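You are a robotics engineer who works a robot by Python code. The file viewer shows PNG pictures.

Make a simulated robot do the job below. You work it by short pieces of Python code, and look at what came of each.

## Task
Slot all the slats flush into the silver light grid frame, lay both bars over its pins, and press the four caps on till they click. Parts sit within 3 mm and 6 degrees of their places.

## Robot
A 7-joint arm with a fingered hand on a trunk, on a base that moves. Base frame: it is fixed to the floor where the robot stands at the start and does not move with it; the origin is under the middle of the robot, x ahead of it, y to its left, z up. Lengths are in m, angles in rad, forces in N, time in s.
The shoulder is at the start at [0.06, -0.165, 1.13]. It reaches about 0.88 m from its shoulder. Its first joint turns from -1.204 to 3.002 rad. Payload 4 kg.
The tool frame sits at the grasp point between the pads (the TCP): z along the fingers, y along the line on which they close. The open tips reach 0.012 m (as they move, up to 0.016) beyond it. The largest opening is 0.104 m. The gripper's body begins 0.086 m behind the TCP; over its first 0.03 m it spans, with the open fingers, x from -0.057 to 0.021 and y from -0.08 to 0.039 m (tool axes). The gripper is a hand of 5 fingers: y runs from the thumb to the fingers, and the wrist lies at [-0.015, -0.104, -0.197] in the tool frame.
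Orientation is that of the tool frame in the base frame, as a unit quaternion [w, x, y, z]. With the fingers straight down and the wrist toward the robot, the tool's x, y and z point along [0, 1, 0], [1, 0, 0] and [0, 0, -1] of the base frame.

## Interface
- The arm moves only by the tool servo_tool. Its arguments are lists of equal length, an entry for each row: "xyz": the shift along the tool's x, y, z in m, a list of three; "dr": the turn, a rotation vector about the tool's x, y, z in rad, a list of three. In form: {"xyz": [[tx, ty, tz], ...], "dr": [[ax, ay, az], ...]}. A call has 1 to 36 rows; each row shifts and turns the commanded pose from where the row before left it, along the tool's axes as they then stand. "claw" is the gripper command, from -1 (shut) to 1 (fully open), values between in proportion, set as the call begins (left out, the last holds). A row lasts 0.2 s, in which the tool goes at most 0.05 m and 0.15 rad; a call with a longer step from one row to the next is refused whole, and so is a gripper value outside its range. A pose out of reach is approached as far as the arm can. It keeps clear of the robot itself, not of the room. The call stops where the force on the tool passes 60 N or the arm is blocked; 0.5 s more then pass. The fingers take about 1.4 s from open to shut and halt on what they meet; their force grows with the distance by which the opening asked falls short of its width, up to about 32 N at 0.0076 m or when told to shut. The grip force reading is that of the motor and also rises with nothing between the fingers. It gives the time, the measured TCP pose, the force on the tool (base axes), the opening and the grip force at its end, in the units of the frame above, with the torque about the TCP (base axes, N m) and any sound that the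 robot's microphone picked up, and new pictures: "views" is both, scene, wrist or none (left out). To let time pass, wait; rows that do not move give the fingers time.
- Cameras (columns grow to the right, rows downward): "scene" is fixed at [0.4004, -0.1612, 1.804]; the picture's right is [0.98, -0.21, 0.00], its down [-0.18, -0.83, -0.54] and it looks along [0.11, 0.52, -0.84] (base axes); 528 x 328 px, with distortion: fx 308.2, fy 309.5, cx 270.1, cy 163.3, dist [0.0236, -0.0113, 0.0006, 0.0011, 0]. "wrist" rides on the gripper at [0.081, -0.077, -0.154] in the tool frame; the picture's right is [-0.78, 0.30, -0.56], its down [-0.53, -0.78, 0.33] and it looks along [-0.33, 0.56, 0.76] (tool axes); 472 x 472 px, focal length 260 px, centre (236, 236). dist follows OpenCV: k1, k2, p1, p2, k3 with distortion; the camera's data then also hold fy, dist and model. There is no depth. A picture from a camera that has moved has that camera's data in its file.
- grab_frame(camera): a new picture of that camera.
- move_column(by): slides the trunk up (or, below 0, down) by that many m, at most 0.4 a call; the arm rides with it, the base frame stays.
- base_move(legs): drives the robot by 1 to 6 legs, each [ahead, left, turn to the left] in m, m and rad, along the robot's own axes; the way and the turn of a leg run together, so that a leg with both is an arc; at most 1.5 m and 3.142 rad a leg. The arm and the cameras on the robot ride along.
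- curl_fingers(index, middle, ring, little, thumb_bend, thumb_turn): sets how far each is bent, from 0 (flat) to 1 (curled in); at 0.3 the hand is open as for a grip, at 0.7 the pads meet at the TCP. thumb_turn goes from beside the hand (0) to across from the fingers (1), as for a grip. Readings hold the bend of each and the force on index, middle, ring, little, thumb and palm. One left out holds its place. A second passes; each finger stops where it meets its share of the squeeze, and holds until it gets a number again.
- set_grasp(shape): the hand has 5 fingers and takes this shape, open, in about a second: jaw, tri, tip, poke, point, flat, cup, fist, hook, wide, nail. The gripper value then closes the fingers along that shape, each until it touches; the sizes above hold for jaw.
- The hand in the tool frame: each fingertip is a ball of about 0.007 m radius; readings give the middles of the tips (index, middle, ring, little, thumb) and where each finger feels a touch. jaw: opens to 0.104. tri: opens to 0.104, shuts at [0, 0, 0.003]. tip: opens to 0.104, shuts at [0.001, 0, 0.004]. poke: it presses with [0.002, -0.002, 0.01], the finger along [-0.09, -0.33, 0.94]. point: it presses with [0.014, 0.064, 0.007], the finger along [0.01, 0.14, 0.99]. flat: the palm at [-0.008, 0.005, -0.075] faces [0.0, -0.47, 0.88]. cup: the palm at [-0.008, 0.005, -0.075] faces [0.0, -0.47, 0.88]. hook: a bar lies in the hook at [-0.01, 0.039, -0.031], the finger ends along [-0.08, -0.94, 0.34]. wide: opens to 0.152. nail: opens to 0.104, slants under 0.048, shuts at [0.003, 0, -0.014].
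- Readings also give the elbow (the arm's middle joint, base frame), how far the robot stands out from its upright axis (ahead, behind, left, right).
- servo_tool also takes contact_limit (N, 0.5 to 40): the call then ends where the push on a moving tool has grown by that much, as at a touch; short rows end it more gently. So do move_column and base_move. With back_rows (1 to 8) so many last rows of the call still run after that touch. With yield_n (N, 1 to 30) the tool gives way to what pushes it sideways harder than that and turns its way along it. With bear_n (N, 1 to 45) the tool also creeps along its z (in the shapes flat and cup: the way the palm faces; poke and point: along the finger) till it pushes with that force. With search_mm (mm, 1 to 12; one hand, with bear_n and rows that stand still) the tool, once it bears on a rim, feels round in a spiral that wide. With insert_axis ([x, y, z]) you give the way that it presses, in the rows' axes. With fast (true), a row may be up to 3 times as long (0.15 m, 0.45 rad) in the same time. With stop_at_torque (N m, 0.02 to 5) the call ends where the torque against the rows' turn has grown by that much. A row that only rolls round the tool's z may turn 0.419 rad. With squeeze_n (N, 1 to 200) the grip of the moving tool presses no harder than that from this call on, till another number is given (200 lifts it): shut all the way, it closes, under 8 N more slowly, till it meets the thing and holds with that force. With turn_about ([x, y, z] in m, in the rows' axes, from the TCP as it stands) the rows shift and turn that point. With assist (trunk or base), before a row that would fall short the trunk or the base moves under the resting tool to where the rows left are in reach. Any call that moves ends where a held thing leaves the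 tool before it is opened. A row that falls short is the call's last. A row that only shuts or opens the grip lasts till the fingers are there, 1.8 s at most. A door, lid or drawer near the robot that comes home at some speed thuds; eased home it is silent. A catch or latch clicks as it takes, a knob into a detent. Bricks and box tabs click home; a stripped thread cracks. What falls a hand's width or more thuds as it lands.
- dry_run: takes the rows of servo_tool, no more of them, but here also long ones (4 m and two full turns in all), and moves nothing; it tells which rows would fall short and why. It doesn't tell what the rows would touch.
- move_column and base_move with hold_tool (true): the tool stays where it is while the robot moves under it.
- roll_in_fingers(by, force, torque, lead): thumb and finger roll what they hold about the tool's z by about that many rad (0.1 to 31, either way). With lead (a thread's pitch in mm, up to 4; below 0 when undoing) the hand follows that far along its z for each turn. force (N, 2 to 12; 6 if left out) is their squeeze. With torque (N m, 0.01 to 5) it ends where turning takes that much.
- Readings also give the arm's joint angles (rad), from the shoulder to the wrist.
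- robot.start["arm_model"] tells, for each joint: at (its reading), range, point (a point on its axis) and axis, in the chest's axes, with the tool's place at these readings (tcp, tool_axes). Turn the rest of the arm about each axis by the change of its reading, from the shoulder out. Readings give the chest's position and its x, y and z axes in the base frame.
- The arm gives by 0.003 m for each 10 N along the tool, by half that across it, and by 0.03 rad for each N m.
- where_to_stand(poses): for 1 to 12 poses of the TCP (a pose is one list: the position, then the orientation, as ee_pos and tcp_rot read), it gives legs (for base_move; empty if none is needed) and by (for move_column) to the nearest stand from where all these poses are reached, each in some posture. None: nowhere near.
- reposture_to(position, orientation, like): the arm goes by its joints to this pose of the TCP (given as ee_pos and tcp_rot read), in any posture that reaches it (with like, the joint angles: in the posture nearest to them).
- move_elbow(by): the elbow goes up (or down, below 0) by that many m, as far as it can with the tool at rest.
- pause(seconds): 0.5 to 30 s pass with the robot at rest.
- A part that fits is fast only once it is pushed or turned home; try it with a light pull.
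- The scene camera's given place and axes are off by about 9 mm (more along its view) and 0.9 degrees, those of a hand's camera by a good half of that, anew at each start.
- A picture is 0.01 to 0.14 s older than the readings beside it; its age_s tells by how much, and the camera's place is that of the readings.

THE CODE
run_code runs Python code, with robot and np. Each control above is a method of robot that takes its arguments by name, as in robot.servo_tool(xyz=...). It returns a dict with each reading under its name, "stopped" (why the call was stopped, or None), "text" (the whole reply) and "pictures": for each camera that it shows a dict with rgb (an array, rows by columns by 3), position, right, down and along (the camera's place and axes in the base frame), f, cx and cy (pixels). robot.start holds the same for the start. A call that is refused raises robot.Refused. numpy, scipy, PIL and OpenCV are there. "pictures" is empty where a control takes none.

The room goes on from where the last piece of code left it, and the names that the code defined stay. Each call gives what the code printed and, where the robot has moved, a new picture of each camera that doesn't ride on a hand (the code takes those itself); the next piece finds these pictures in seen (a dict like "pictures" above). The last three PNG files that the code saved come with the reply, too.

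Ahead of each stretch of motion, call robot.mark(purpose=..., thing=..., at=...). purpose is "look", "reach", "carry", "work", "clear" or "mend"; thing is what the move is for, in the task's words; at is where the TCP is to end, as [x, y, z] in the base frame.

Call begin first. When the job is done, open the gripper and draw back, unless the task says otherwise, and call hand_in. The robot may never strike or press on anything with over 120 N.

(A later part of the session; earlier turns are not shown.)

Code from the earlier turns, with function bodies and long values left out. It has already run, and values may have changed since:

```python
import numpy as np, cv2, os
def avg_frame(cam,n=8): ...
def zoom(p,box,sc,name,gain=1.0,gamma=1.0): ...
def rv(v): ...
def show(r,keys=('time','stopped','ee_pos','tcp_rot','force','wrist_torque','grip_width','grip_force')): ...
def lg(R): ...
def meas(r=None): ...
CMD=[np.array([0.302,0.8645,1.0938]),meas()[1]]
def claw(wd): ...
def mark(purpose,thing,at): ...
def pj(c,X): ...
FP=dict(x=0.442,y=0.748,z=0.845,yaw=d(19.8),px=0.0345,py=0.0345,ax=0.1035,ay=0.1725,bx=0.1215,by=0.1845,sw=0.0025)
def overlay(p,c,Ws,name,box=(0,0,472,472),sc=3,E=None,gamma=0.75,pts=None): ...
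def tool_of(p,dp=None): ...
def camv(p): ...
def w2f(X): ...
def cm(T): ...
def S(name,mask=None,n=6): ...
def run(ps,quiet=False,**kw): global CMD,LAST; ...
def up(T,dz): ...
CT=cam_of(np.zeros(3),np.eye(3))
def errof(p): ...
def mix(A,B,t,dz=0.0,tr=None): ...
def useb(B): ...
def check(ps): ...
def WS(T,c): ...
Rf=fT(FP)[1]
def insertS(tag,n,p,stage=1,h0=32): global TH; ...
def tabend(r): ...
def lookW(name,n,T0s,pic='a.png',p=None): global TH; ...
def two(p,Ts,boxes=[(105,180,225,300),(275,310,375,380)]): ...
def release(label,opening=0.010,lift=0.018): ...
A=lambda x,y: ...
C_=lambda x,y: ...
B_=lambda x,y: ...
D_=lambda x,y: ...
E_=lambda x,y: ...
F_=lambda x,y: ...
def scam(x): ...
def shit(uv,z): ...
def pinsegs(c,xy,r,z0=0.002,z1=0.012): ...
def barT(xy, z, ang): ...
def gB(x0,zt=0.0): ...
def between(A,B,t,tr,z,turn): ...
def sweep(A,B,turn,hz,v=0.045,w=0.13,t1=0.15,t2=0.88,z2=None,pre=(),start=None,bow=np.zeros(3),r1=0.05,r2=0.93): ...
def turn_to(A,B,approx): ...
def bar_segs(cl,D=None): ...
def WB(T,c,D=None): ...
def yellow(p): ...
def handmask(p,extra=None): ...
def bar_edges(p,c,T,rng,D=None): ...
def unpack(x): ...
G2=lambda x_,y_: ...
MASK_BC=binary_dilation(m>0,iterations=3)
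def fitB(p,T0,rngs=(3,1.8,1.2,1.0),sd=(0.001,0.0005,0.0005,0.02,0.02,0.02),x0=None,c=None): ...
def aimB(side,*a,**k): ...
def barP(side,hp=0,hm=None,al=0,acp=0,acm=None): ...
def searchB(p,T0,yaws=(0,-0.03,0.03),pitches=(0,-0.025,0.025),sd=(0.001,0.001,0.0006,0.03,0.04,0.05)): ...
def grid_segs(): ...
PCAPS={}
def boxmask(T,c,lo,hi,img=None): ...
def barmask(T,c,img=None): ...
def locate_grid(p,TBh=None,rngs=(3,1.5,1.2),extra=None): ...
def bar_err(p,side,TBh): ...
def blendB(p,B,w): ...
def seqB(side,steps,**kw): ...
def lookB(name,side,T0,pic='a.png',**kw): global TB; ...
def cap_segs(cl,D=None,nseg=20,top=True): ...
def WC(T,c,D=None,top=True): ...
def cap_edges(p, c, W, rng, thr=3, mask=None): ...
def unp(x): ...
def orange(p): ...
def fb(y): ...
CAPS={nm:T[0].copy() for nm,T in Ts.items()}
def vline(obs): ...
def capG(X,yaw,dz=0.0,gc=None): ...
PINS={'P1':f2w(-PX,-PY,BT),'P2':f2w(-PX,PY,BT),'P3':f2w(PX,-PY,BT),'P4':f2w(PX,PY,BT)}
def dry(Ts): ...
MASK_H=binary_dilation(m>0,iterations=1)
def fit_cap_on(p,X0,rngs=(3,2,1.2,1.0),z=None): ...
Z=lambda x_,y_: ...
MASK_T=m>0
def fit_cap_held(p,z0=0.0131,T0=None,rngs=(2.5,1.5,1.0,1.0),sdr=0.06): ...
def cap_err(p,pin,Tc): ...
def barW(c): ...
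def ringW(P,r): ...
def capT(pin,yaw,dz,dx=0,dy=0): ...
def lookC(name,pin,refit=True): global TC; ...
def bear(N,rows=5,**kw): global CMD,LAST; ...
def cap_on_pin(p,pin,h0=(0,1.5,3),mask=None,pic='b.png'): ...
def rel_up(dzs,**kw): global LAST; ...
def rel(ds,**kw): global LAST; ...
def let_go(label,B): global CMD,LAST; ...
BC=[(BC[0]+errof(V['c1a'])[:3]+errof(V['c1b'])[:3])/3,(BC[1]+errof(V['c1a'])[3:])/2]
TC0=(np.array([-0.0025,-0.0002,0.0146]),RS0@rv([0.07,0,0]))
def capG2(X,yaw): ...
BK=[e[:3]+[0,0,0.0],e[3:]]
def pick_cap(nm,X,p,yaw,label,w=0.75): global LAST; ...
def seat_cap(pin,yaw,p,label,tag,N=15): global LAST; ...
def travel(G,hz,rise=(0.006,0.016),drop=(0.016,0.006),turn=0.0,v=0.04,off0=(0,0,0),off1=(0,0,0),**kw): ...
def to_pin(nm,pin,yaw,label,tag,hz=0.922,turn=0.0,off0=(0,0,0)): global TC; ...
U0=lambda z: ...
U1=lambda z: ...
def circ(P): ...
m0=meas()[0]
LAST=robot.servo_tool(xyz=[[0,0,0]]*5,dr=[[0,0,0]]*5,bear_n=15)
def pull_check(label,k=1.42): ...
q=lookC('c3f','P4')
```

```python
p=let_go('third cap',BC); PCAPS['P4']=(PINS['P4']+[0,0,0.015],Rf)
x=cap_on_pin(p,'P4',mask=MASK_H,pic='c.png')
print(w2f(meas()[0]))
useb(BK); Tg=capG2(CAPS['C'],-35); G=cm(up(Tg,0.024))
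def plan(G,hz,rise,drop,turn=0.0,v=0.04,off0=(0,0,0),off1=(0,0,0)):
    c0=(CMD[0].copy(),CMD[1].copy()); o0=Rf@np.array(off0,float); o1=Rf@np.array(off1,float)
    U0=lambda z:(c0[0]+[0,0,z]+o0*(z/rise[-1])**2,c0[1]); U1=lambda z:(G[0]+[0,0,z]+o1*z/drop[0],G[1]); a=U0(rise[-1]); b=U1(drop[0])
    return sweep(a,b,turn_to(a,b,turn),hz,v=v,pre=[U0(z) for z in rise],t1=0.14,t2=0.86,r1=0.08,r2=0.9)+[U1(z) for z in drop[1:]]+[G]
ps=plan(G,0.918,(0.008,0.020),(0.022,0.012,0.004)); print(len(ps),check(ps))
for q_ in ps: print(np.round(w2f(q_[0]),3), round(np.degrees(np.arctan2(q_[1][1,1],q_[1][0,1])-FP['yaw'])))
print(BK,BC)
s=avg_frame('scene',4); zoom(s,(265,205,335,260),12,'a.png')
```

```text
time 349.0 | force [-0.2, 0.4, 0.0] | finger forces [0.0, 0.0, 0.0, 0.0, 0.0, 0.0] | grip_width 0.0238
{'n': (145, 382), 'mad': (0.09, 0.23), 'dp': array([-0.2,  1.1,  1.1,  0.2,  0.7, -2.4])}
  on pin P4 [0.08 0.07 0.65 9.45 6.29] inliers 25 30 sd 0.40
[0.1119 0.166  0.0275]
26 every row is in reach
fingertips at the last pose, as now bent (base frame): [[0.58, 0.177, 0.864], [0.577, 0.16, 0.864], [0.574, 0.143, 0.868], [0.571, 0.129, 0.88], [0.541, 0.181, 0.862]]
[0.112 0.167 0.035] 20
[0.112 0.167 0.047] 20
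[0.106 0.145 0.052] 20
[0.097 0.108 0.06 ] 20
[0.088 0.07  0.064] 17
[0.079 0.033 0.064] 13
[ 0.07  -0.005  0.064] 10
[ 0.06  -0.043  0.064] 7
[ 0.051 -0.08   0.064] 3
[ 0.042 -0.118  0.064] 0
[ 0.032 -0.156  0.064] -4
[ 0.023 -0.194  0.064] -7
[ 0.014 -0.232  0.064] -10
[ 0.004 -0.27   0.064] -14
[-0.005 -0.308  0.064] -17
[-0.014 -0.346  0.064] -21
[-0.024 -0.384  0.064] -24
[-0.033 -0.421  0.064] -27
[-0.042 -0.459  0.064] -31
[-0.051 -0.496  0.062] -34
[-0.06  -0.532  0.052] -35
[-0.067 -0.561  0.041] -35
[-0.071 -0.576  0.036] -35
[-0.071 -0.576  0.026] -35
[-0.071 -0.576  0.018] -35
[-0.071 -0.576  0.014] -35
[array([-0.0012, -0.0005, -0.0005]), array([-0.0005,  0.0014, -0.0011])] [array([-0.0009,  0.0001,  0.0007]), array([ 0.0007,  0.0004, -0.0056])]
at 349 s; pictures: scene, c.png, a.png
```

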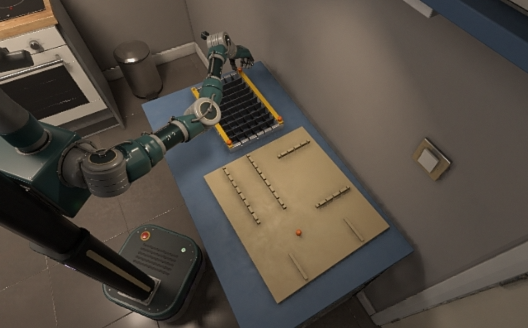

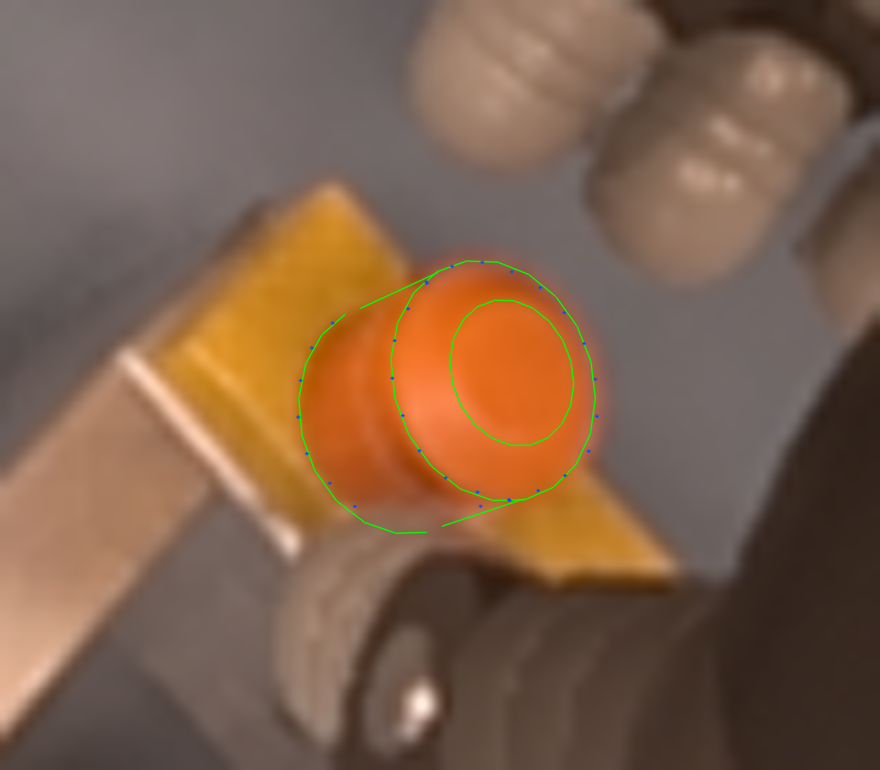

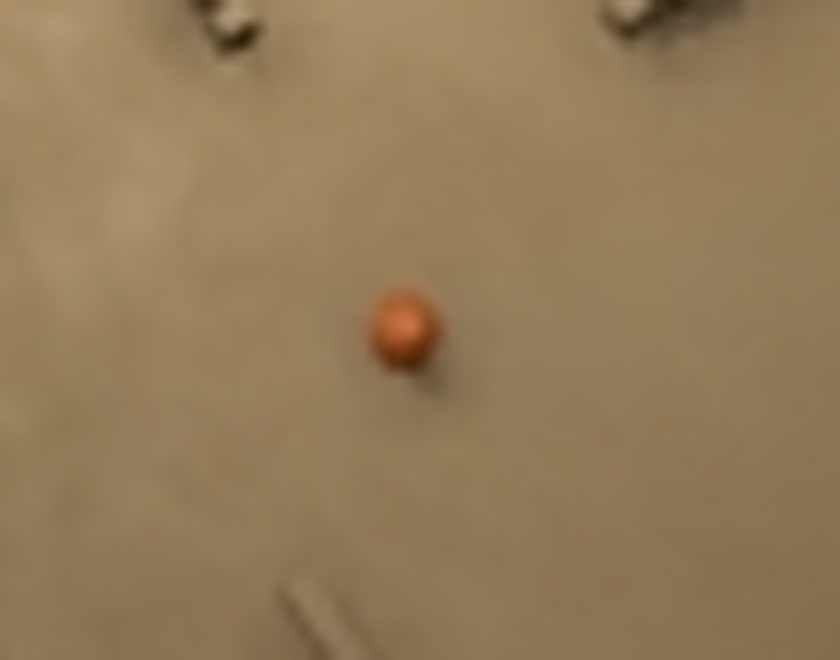

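```python
mark('reach','fourth cap',Tg[0])
r=travel(G,0.918,rise=(0.010,0.024),drop=(0.022,0.012,0.004)); print(r['joint angles'],r.get('heard'))
p=S('hC',MASK_H); X,E,mad=fit_cap_on(p,CAPS['C']); print(X,w2f(X),(X-CAPS['C'])*1e3,mad,(X-tool_of(p)[0])@tool_of(p)[1]*1e3, errof(p)*1e3)
c=camv(p); u=pj(c,np.array([X+[0,0,0.007]]))[0]; b=(int(u[0]-45),int(u[1]-40))
overlay(p,c,[WC((X,Rf),c)],'a.png',box=(b[0],b[1],b[0]+90,b[1]+80),sc=9,E=E); zoom(p,(0,0,472,472),2,'b.png')
```

```text
t 355.4 stop - | ee [0.5601 0.1767 0.8672] err [-1.4  0.4 -0.1] [ 3. -0. -2.] F [0.6, -0.1, 0.5] T [0.01, 0.0, 0.02] w 0.0237 gf 0.2 ff [0.0, 0.0, 0.1, 0.0, 0.0, 0.0] 
[0.682, 2.257, -1.52, 2.004, 0.728, -0.62, 1.861] None
[0.561  0.1737 0.8282] [-0.0722 -0.578  -0.0255] [0.6412 0.4789 0.    ] 0.07 [-2.8098 -1.1068 39.4612] [-1.3448  0.4414  0.3713  2.1741  0.0522 -2.5655]
at 355 s; pictures: scene, a.png, b.png
```

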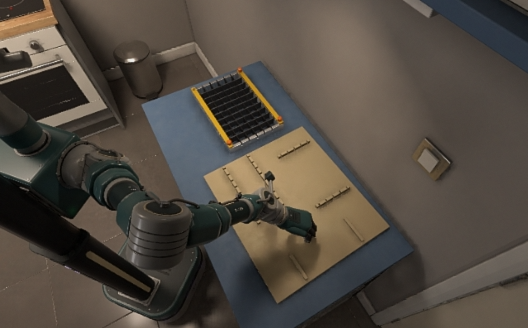

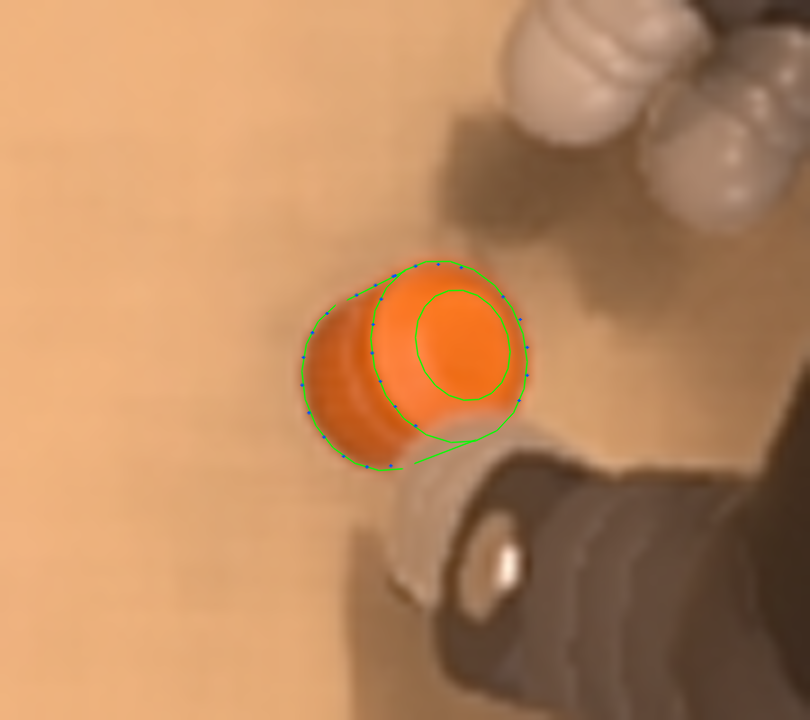

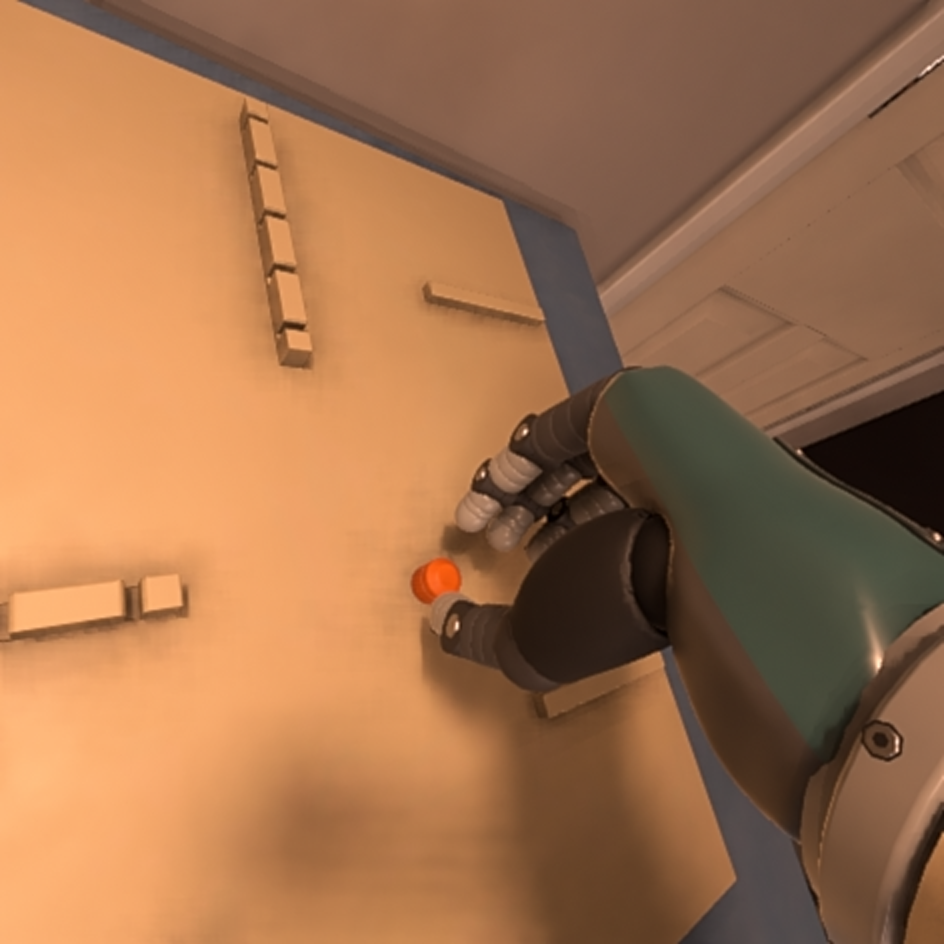

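```python
print(LAST['elbow'],TC0[0])
TC=pick_cap('C',X,p,-35,'fourth cap'); print(TC)
useb(BC)
for yw in (-20,0,20):
    ps=plan(cm(capT('P2',yw,20)),0.922,(0.005,0.014,0.028),(0.014,0.006),v=0.038); print(yw,len(ps),check(ps)[:100])
for q_ in ps: print(np.round(w2f(q_[0]),3), round(np.degrees(np.arctan2(q_[1][1,1],q_[1][0,1])-FP['yaw'])))
```

```text
[0.2493, 0.0723, 1.285] [-0.0025 -0.0002  0.0146]
t 356.7 stop - | ee [0.5608 0.1769 0.8424] err [-1.4  0.8 -0.3] [ 5. -1. -3.] F [-0.6, -0.9, 1.1] T [0.02, 0.04, 0.02] w 0.0237 gf 0.0 ff [0.0, 0.0, 0.0, 0.0, 0.1, 0.0] 
time 357.9 | force [0.0, 0.4, 1.7] | finger forces [5.2, 6.3, 0.0, 0.0, 11.0, 0.1] | fingertips [[0.0069, 0.0085, 0.005], [-0.0123, 0.0106, 0.006], [-0.0282, 0.0198, 0.0003], [-0.0438, 0.0232, -0.0128], [-0.0009, -0.0128, 0.0034]] | touch [[0.0033, 0.0062, 0.005], [-0.0092, 0.0074, 0.0047], None, None, [-0.0009, -0.0086, 0.0034]] | bend [0.67, 0.66, 0.6, 0.6, 0.68, 1.0] | grip_width 0.007
  cap in hand by the arm [-2.0761  0.196  14.2459]
  cap pos [-2.86 -0.47 14.27] rot(roll,pitch,yaw) [ 82.6 -10.1  -0.4] 16 mad 0.27 [ 0.23  0.28  0.38 24.24 16.99]
(array([-0.0029, -0.0005,  0.0143]), array([[ 0.9999, -0.0001, -0.0101],
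       [ 0.0008, -0.9966,  0.0826],
       [-0.0101, -0.0826, -0.9965]]))
-20 26 every row is in reach
fingertips at the last pose, as now bent (base frame): [[0.283, 0.87, 0.891], 
0 26 every row is in reach
fingertips at the last pose, as now bent (base frame): [[0.28, 0.873, 0.891], 
20 26 every row is in reach
fingertips at the last pose, as now bent (base frame): [[0.275, 0.873, 0.891],
[-0.07  -0.576 -0.006] -35
[-0.07  -0.576  0.003] -35
[-0.07  -0.576  0.017] -35
[-0.071 -0.556  0.031] -35
[-0.073 -0.522  0.052] -35
[-0.075 -0.488  0.067] -31
[-0.077 -0.452  0.068] -28
[-0.079 -0.415  0.068] -25
[-0.081 -0.377  0.068] -21
[-0.084 -0.338  0.068] -18
[-0.086 -0.299  0.068] -14
[-0.088 -0.26   0.068] -11
[-0.09  -0.221  0.068] -8
[-0.092 -0.183  0.068] -4
[-0.094 -0.145  0.068] -1
[-0.097 -0.107  0.068] 3
[-0.099 -0.068  0.068] 6
[-0.101 -0.03   0.068] 9
[-0.103  0.008  0.068] 13
[-0.105  0.046  0.068] 16
[-0.107  0.084  0.067] 20
[-0.109  0.122  0.063] 20
[-0.111  0.152  0.058] 20
[-0.112  0.167  0.056] 20
[-0.112  0.167  0.048] 20
[-0.112  0.167  0.042] 20
at 358 s; pictures: scene, a.png
```

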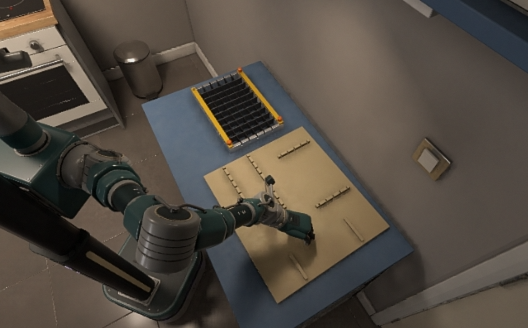

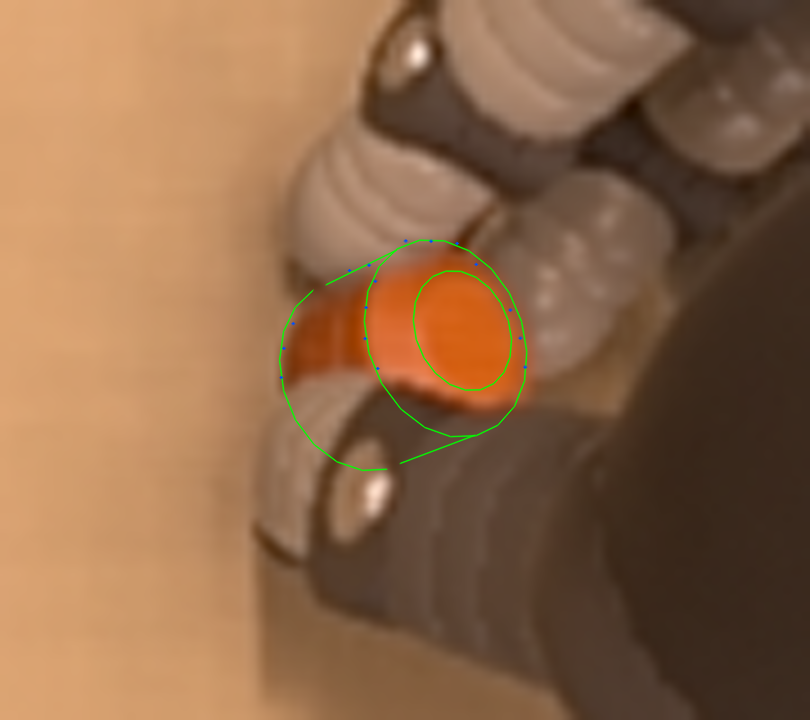

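```python
p=to_pin('C','P2',0,'fourth cap','c4a')
t=LAST['touch']; print(circ([t[0],t[1],t[4]]))
c=camv(p); overlay(p,c,[ringW(PINS['P2'],0.0025),ringW(PINS['P2']+[0,0,0.009],0.002),ringW(PINS['P2']+[0,0,0.005],0.0025)],'a.png',box=(200,280,240,310),sc=24)
```

```text
t 364.2 stop - | ee [0.2744 0.8645 0.8939] err [ 1.3  1.7 -1.4] [ 5.  2. -5.] F [0.5, 0.1, -0.3] T [-0.01, 0.02, -0.01] w 0.0047 gf 10.9 ff [4.6, 7.9, 0.1, 0.0, 9.7, 0.0] 
[[0.0053, 0.0057, 0.0035], [-0.0117, 0.0129, 0.0064], [-0.0282, 0.0198, 0.0003], [-0.0438, 0.0232, -0.0128], [-0.0035, -0.0108, 0.0032]] [1.358, 0.38, -1.407, 1.559, 0.646, -1.817, 1.719] None
  cap pos [-4.66  0.27 14.28] rot(roll,pitch,yaw) [75.6 45.   1.9] 15 mad 0.23 [ 0.23  0.29  0.39 34.62 18.42]
  {'n': (79, 2), 'mad': (0.17, 0.17), 'dp': array([-0.2,  0.2, -0.1,  0.5, -0.9, -1.6])}
bias mm [ 0.2681  1.4992 -1.6329] mrad [ 5.248   0.6998 -7.732 ]
  CAP underside x 2.27 y -0.81 height over bar 17.75 | lean x -8 y 51
[-5.4  2.2  8. ]
at 364 s; pictures: scene, b.png, c.png, a.png
```

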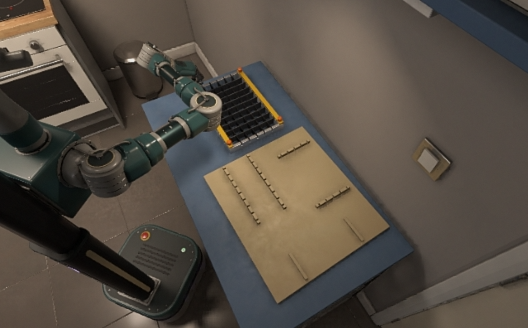

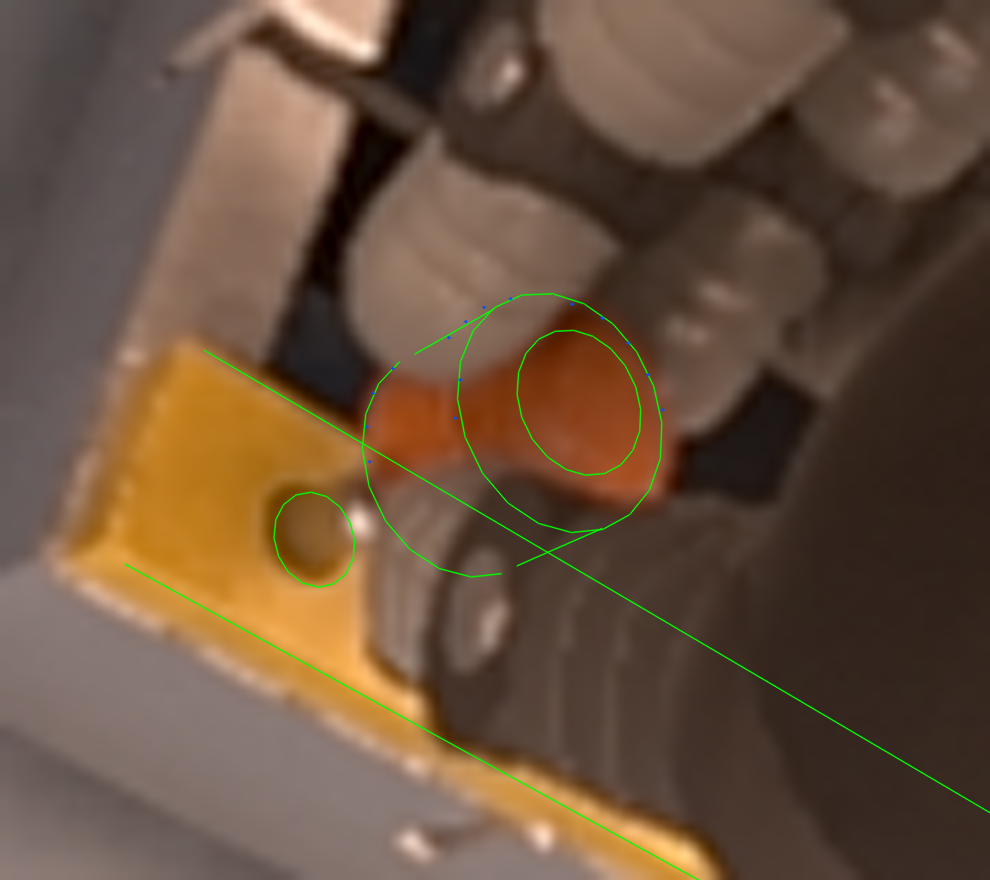

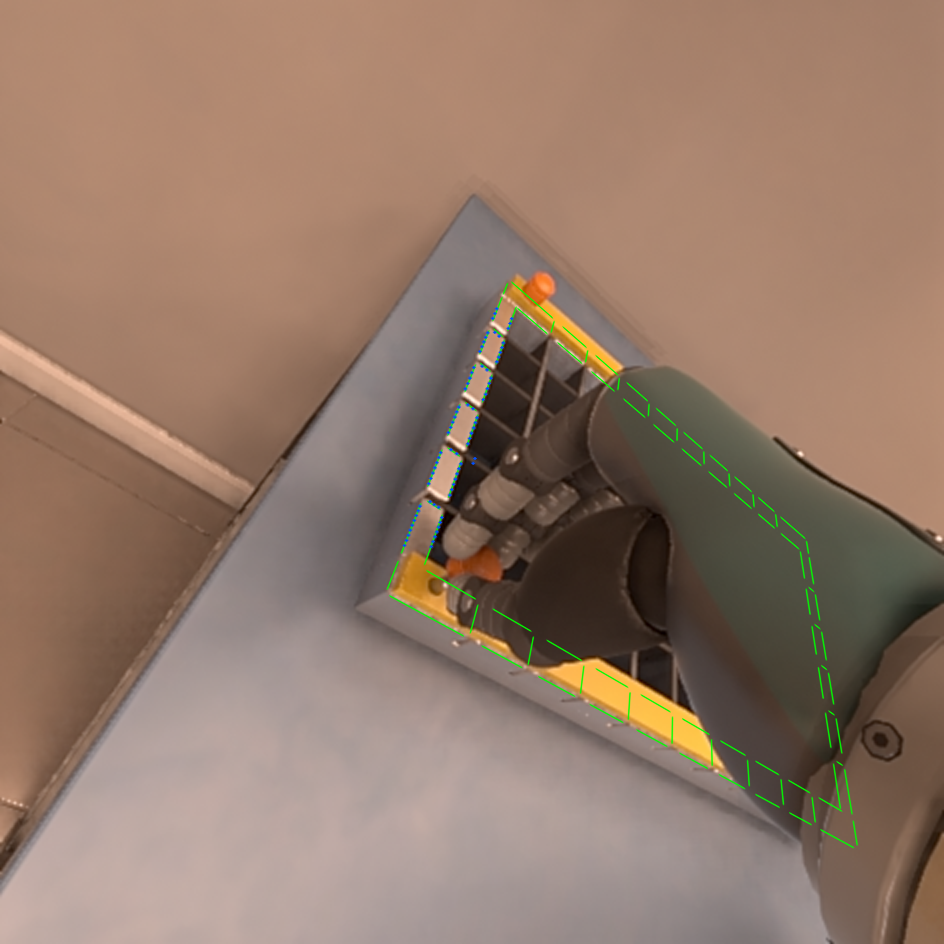

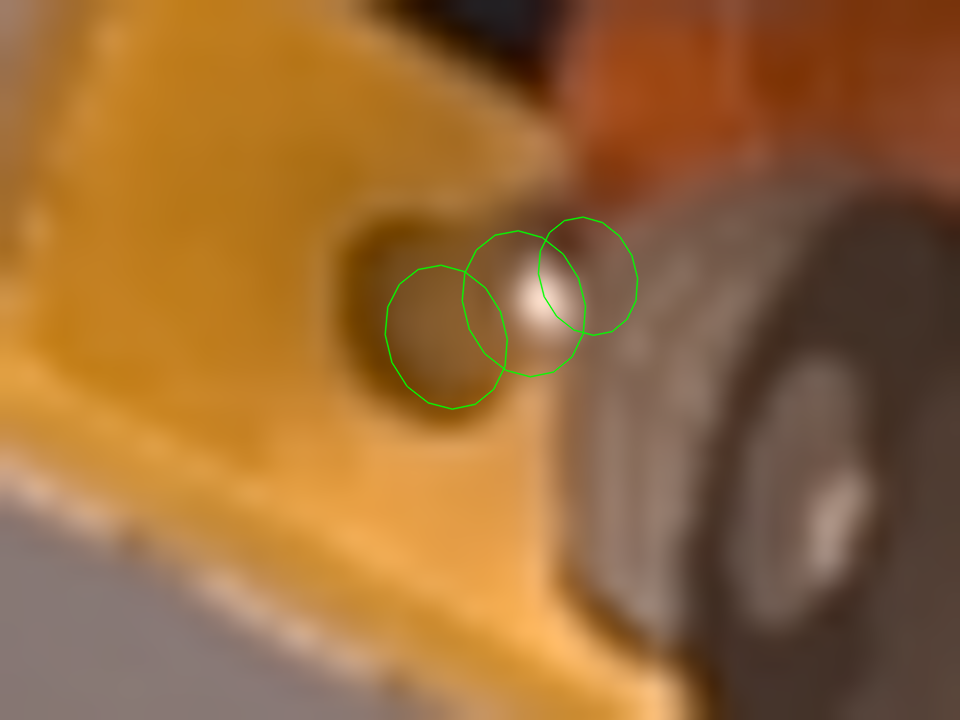

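```python
ok=seat_cap('P2',0,p,'fourth cap','c4'); print(ok); print(LAST['fingertips'],LAST['finger forces'],LAST.get('mean force'))
if ok: q=lookC('c4c','P2')
```

```text
t 365.7 stop - | ee [0.2711 0.8645 0.8792] err [-0.2  2.  -0.4] [-1. -3. -1.] F [1.3, -0.8, 0.5] T [0.01, -0.02, 0.02] w 0.0099 gf 7.4 ff [1.3, 7.5, 0.1, 0.0, 6.0, 0.0] 
[ 1.  -1.   0.6] None
  cap pos [-3.72  0.3  14.39] rot(roll,pitch,yaw) [70.1 61.5  2.6] 17 mad 0.16 [ 0.21  0.28  0.39 34.1  22.73]
  {'n': (62, 17), 'mad': (0.15, 0.61), 'dp': array([-0.6,  0.1,  0.2,  0.1, -1.5, -2. ])}
  CAP underside x -1.14 y 1.23 height over bar 3.34 | lean x -10 y 22
  err [-1.3  1.1  0.  -0.1 -5.3 -4.2]
time 367.2 | force [0.3, -2.1, 13.5] | finger forces [1.3, 14.4, 0.1, 0.0, 8.4, 0.0] | touch [[0.0003, 0.0069, 0.0048], [-0.011, 0.0078, 0.0082], None, None, [-0.0034, -0.0073, 0.0033]]
moved [ 1.  -0.8 -6. ] HEARD None None
False
[[0.0061, 0.0103, 0.0062], [-0.0119, 0.0107, 0.0036], [-0.0282, 0.0198, 0.0003], [-0.0438, 0.0232, -0.0128], [-0.0016, -0.0125, 0.0038]] [1.3, 14.4, 0.1, 0.0, 8.4, 0.0] [1.06, -2.0, 9.39]
at 367 s; pictures: scene, b.png
```

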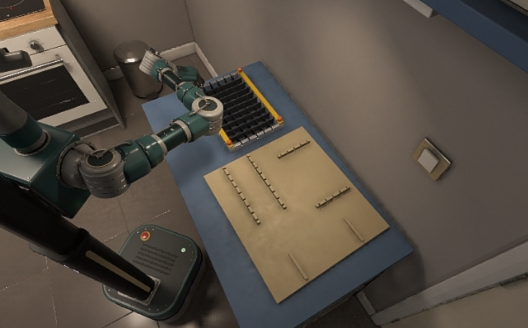

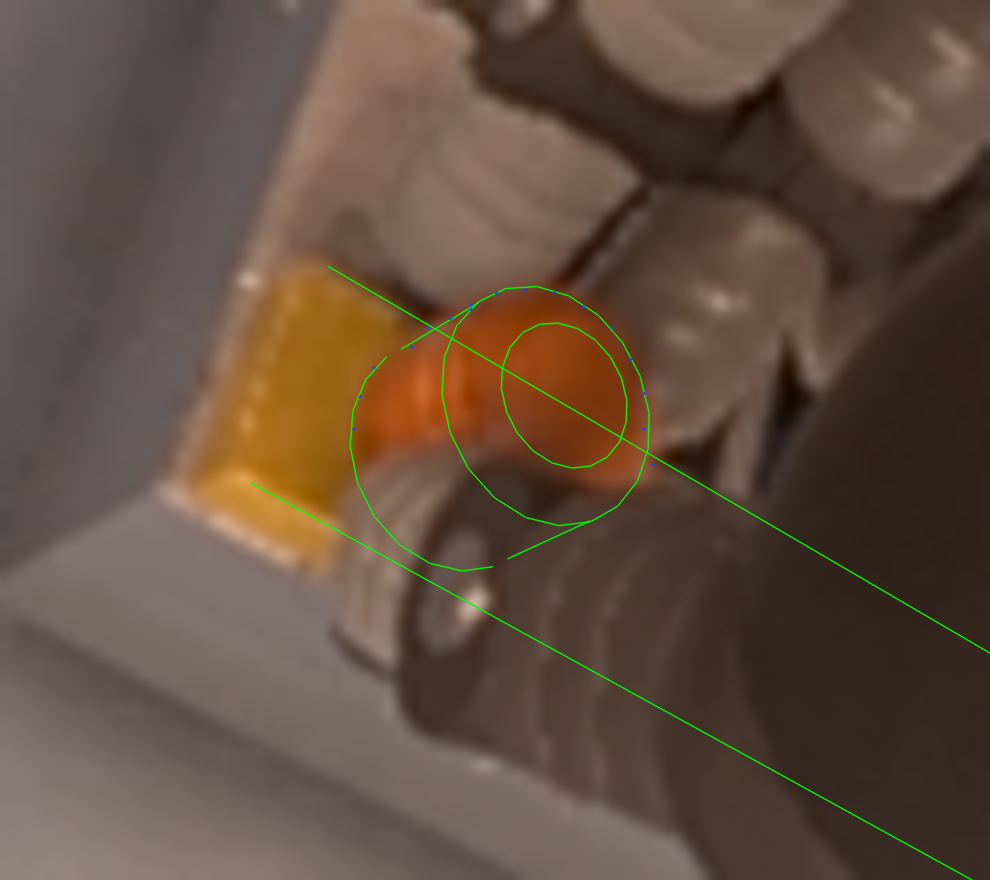

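```python
print(LAST['text'])
q=lookC('c4c','P2'); x=cap_on_pin(q,'P2',pic='c.png'); zoom(q,(190,245,280,325),11,'a.png')
```

```text
time: 367.2
ee_pos: [0.2721, 0.8637, 0.8732]
tcp_rot: [0.007, 0.574, 0.817, 0.046]
force: [0.3, -2.1, 13.5]
mean force: [1.06, -2.0, 9.39]
wrist_torque: [-0.13, -0.09, -0.02]
grip_width: 0.0082
grip_force: 12.0
shape: fingers
bend: [0.65, 0.67, 0.6, 0.6, 0.68, 1.0]
finger forces: [1.3, 14.4, 0.1, 0.0, 8.4, 0.0]
fingertips: [[0.0061, 0.0103, 0.0062], [-0.0119, 0.0107, 0.0036], [-0.0282, 0.0198, 0.0003], [-0.0438, 0.0232, -0.0128], [-0.0016, -0.0125, 0.0038]]
touch: [[0.0003, 0.0069, 0.0048], [-0.011, 0.0078, 0.0082], -, -, [-0.0034, -0.0073, 0.0033]]
joint angles: [1.321, 0.4, -1.426, 1.573, 0.616, -1.751, 1.768]
elbow: [0.3328, 0.5272, 1.049]
joints allow a turn about the tool's z of: [1.92, -3.316]
trunk travel left (down, up): [-0.622, 0.288]
robot x, y, heading: [-0.0973, 0.3526, 1.037]
stands out: [0.664, 0.24, 0.24, 0.349]
chest position: [-0.0942, 0.3529, 1.1276]
chest axes: [[0.511, 0.8596, -0.0011], [-0.8596, 0.511, 0.0018], [0.0021, 0.0, 1.0]]
  cap pos [-3.48 -0.66 14.32] rot(roll,pitch,yaw) [39.4  1.4  1.1] 7 mad 0.16 [ 0.22  0.34  0.39 33.69 20.56]
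  {'n': (58, 15), 'mad': (0.15, 0.53), 'dp': array([-0.8,  0.7, -0.2,  0. , -1. , -1.3])}
  CAP underside x -0.21 y 2.47 height over bar -2.37 | lean x -45 y -40
  err [ 0.1  2.6 -5.7  3.7 -9.3 -5.5]
  on pin P2 [ 0.13  0.2   0.98 -1.79  8.56] inliers 12 17 sd 0.38
at 367 s; pictures: b.png, c.png, a.png
```

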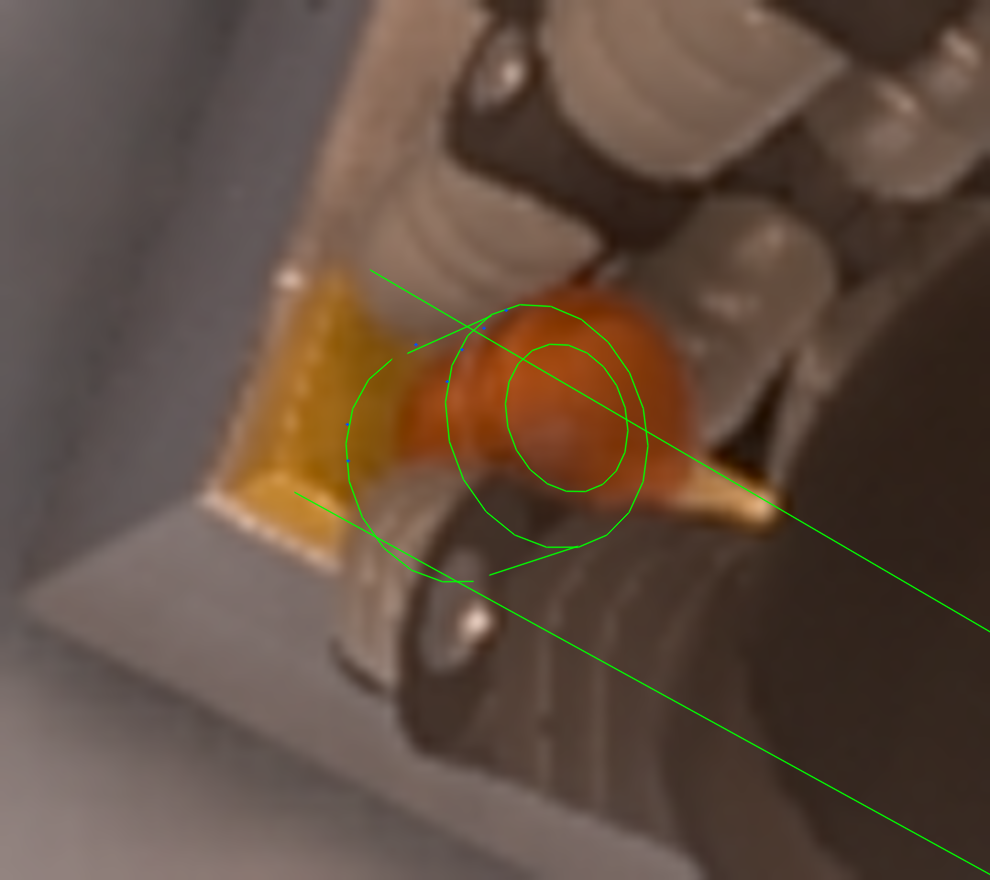

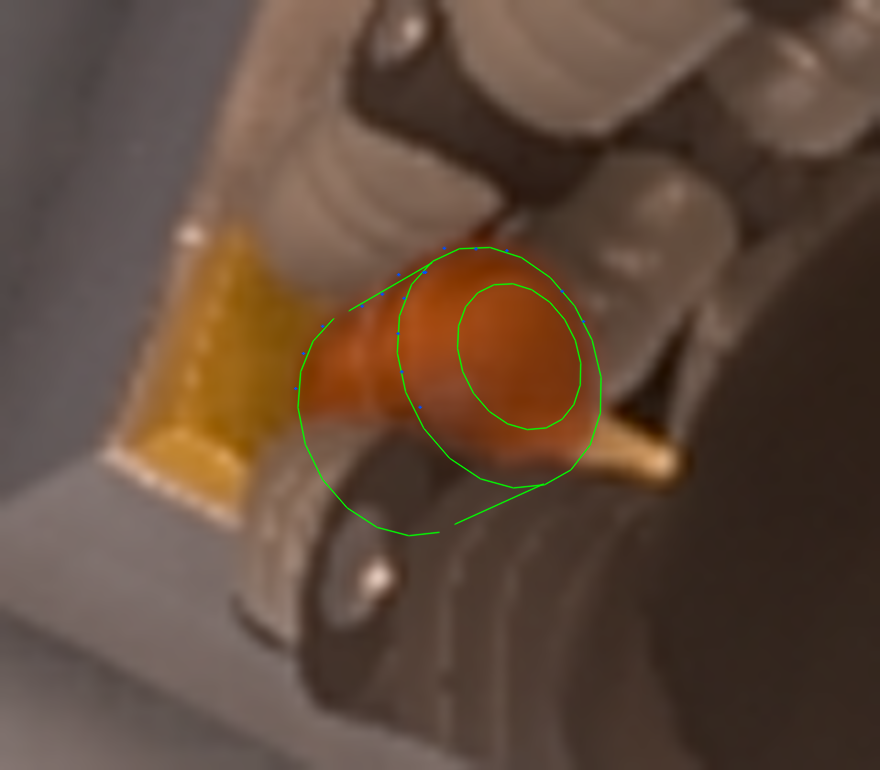

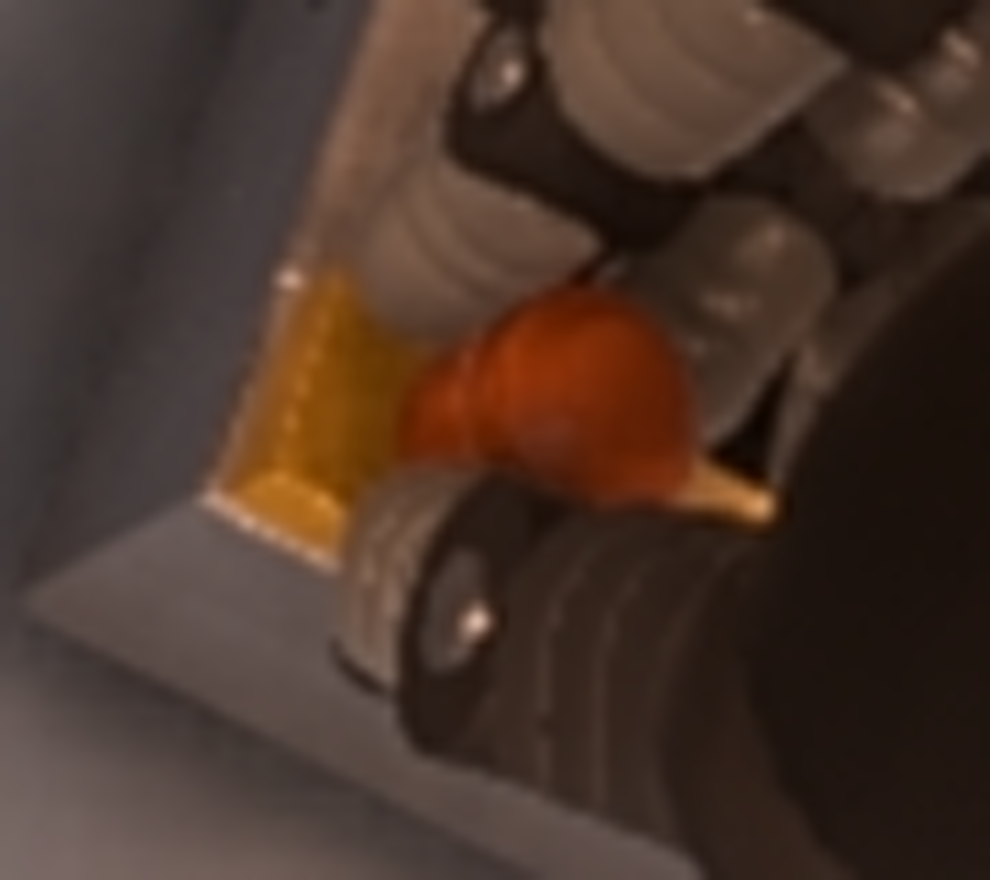

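```python
Tg=capG2(PINS['P2']+[0,0,0.0025],0); mark('mend','fourth cap',Tg[0])
r=rel([(0.1,-0.4,3.7),(0,-0.3,3.4),(0,-0.2,2.2),(0,0,0)])
q=S('c4d',MASK_BC|MASK_T); print(locate_grid(q,extra=boxmask(TC,CT,(-0.012,-0.012,-0.003),(0.012,0.012,0.020))>0))
x=cap_on_pin(q,'P2',pic='c.png'); tp,tR=tool_of(q)
print('to go',Rf.T@(Tg[0]-tp)*1e3,lg(Tg[1]@tR.T)*1e3,'pin in tool',(PINS['P2']-tp)@tR*1e3, LAST['touch'])
```

```text
t 368.5 None moved [0.2 1.6 3.2] F [-0.6, 0.2, -0.3] None ff [1.4, 4.2, 0.0, 0.1, 4.7, 0.0] None
{'n': (63, 13), 'mad': (0.11, 0.65), 'dp': array([-0.2,  0. ,  0.3,  0.1, -1.1, -1. ])}
  on pin P2 [ 0.23  0.34  2.04 -9.95  4.98] inliers 12 15 sd 0.37
to go [ 0.2136 -3.2007  2.9194] [-43.9146 -12.0818  -0.8519] pin in tool [-6.3385  0.0082 13.9235] [[0.0009, 0.0063, 0.0053], [-0.0106, 0.0078, 0.0039], None, None, [-0.0039, -0.0069, 0.0025]]
at 368 s; pictures: scene, c.png
```

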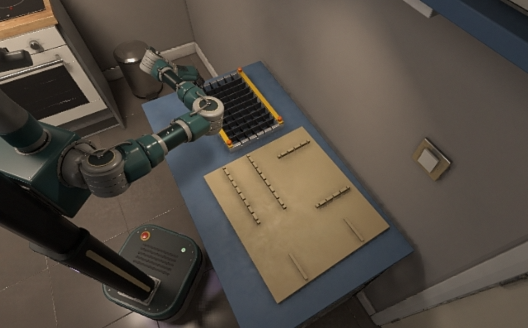

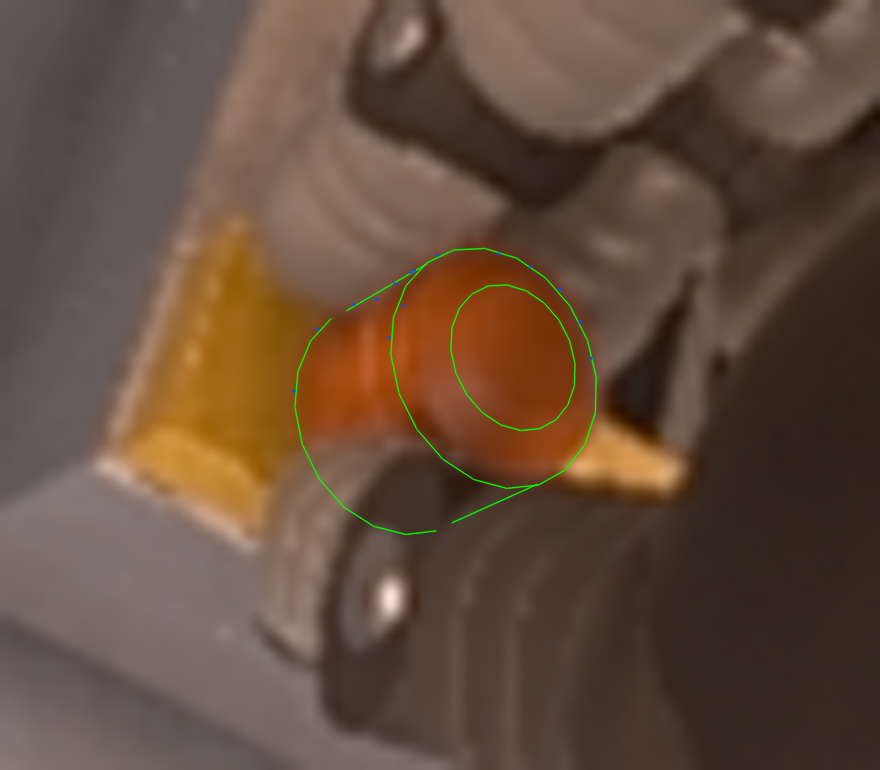

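```python
useb(BC); CMD=[tp-BC[0],rv(-BC[1])@tR]
Tg=capG2(PINS['P2']+[0,0,0.0028],0); G=cm(Tg); c0=(CMD[0].copy(),CMD[1].copy())
mark('mend','fourth cap',Tg[0])
r=run([c0,c0,mix(c0,G,0.5),G],claw=claw(0.025),squeeze_n=28)
q=S('c4e',MASK_H); print(locate_grid(q,extra=boxmask(TC0,CT,(-0.012,-0.012,-0.003),(0.012,0.012,0.018))>0))
x=cap_on_pin(q,'P2',mask=MASK_H,pic='c.png'); tp,tR=tool_of(q)
print('to go',Rf.T@(Tg[0]-tp)*1e3,lg(Tg[1]@tR.T)*1e3,'cap in tool',(PINS['P2']+Rf@x[:3]-tp)@tR*1e3)
```

```text
t 369.8 stop - | ee [0.2714 0.86   0.879 ] err [-1.3 -1.8 -0.4] [ 0. -0. -5.] F [0.3, 0.4, -0.2] T [0.02, 0.0, 0.01] w 0.0248 gf 0.0 ff [0.0, 0.0, 0.0, 0.1, 0.1, 0.1] 
{'n': (75, 8), 'mad': (0.17, 0.56), 'dp': array([-0.5,  0.7, -0.1,  0.3, -0.9, -0.4])}
  on pin P2 [-0.06  0.19  2.21 -0.92 -3.98] inliers 21 29 sd 0.37
to go [1.5569 0.8736 0.329 ] [ 1.2081  1.4143 -1.7246] cap in tool [-1.4122  1.2557 14.97  ]
at 370 s; pictures: scene, c.png
```

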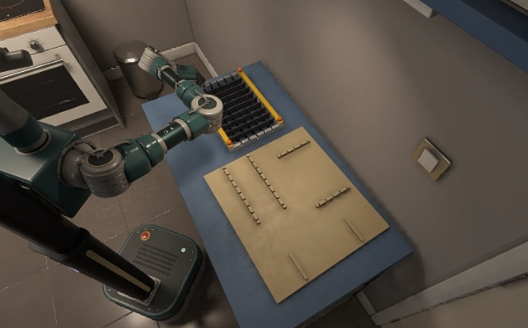

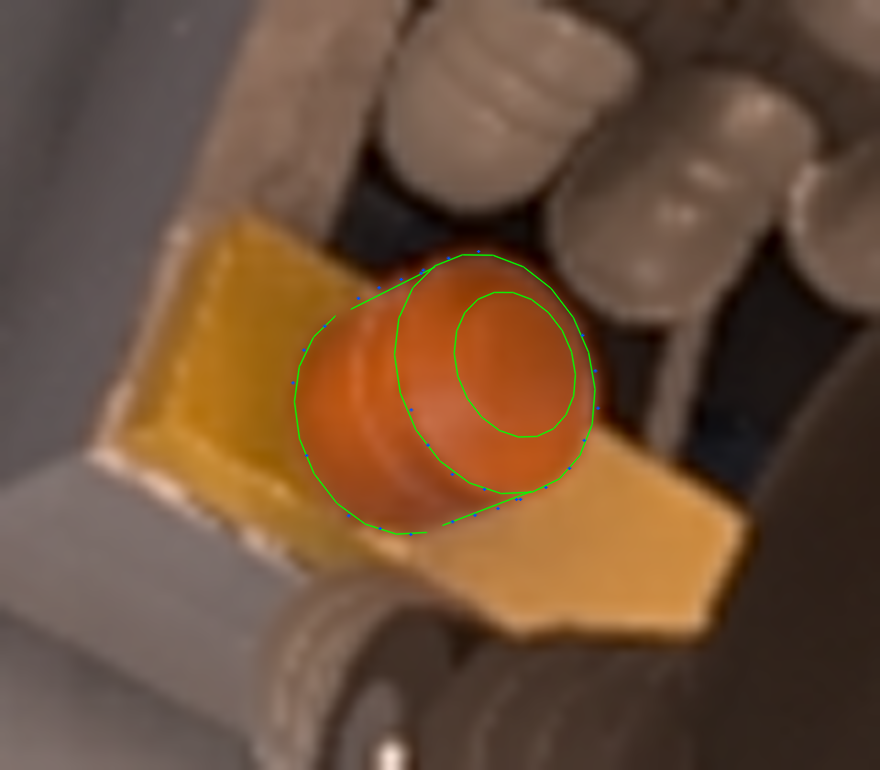

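```python
LAST=robot.curl_fingers(index=0.695,middle=0.69,thumb_bend=0.698); show(LAST,('time','force','finger forces','fingertips','touch','bend','grip_width'))
TC=(np.array([-0.0018,0.0008,0.015]),TC0[1]); q=lookC('c4f','P2'); t=LAST['touch']; print(circ([t[0],t[1],t[4]]))
```

```text
time 371.1 | force [1.6, 0.8, 0.7] | finger forces [5.7, 7.7, 0.1, 0.1, 11.1, 0.0] | fingertips [[0.0064, 0.01, 0.0056], [-0.0122, 0.0086, 0.0046], [-0.0278, 0.0242, 0.0003], [-0.0424, 0.025, -0.0125], [0.0011, -0.0132, 0.004]] | touch [[0.0042, 0.0076, 0.0052], [-0.0078, 0.0058, 0.0044], None, None, [0.0004, -0.0079, 0.0038]] | bend [0.65, 0.68, 0.57, 0.58, 0.67, 1.0] | grip_width 0.0091
  cap pos [-2.58  0.03 14.91] rot(roll,pitch,yaw) [66.9  3.7  0.1] 10 mad 0.12 [ 0.24  0.32  0.38 36.03 29.89]
  {'n': (68, 20), 'mad': (0.08, 0.38), 'dp': array([-0.8,  0.2, -0.2, -0.1, -0.7, -0.4])}
  CAP underside x 0.45 y -0.58 height over bar 2.90 | lean x -6 y 6
  err [-0.1  0.3  0.1  1.4 -3.4 -6. ]
[-0.9  0.6  8.6]
at 371 s; pictures: scene, b.png
```

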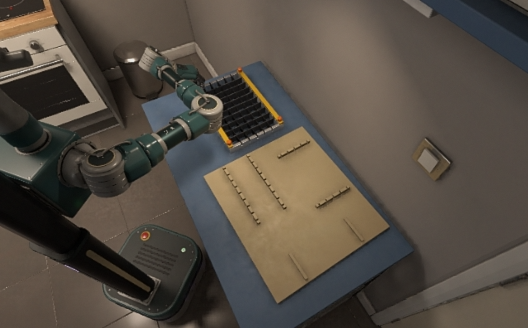

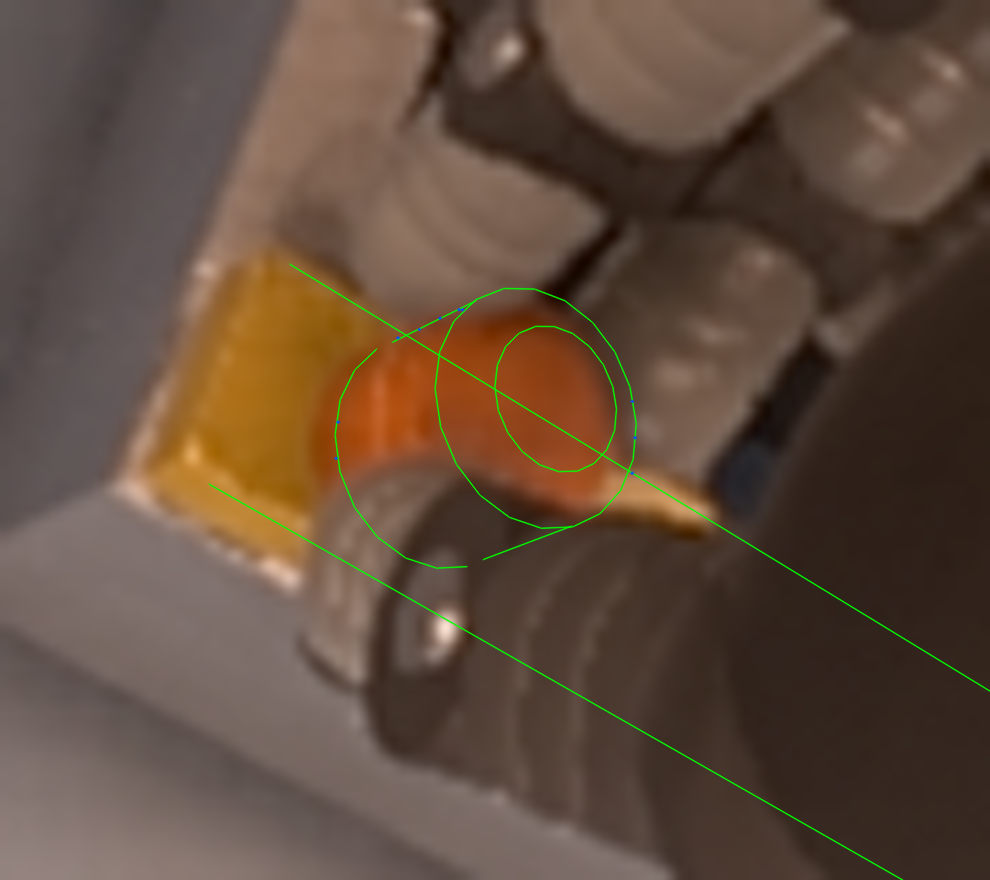

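```python
mark('work','fourth cap',meas()[0]-[0,0,0.003]); m0=meas()[0]
LAST=robot.servo_tool(xyz=[[0,0,0]]*5,dr=[[0,0,0]]*5,bear_n=16); show(LAST,('time','force','mean force','wrist_torque','finger forces','touch')); print('moved',(meas()[0]-m0)*1e3,'HEARD',LAST.get('heard'),LAST['stopped'])
q=S('c4g',MASK_BC|MASK_T); print(locate_grid(q,extra=boxmask(TC,CT,(-0.012,-0.012,-0.003),(0.012,0.012,0.020))>0))
x=cap_on_pin(q,'P2',pic='c.png')
```

```text
time 372.6 | force [-1.9, 1.7, 12.7] | mean force [-0.09, 0.73, 9.98] | wrist_torque [-0.01, -0.07, 0.0] | finger forces [5.6, 10.0, 0.0, 0.1, 13.6, 0.0] | touch [[0.003, 0.0068, 0.0046], [-0.0093, 0.0089, 0.0071], None, None, [-0.0031, -0.0059, 0.0026]]
moved [-4.4  1.4 -5.9] HEARD snap None
{'n': (61, 17), 'mad': (0.12, 0.45), 'dp': array([-0.5,  0.6,  0.3,  0.2, -1.6, -1.4])}
  on pin P2 [-0.05  0.04 -0.25 -6.68 -1.55] inliers 13 17 sd 0.35
at 373 s; pictures: scene, c.png
```

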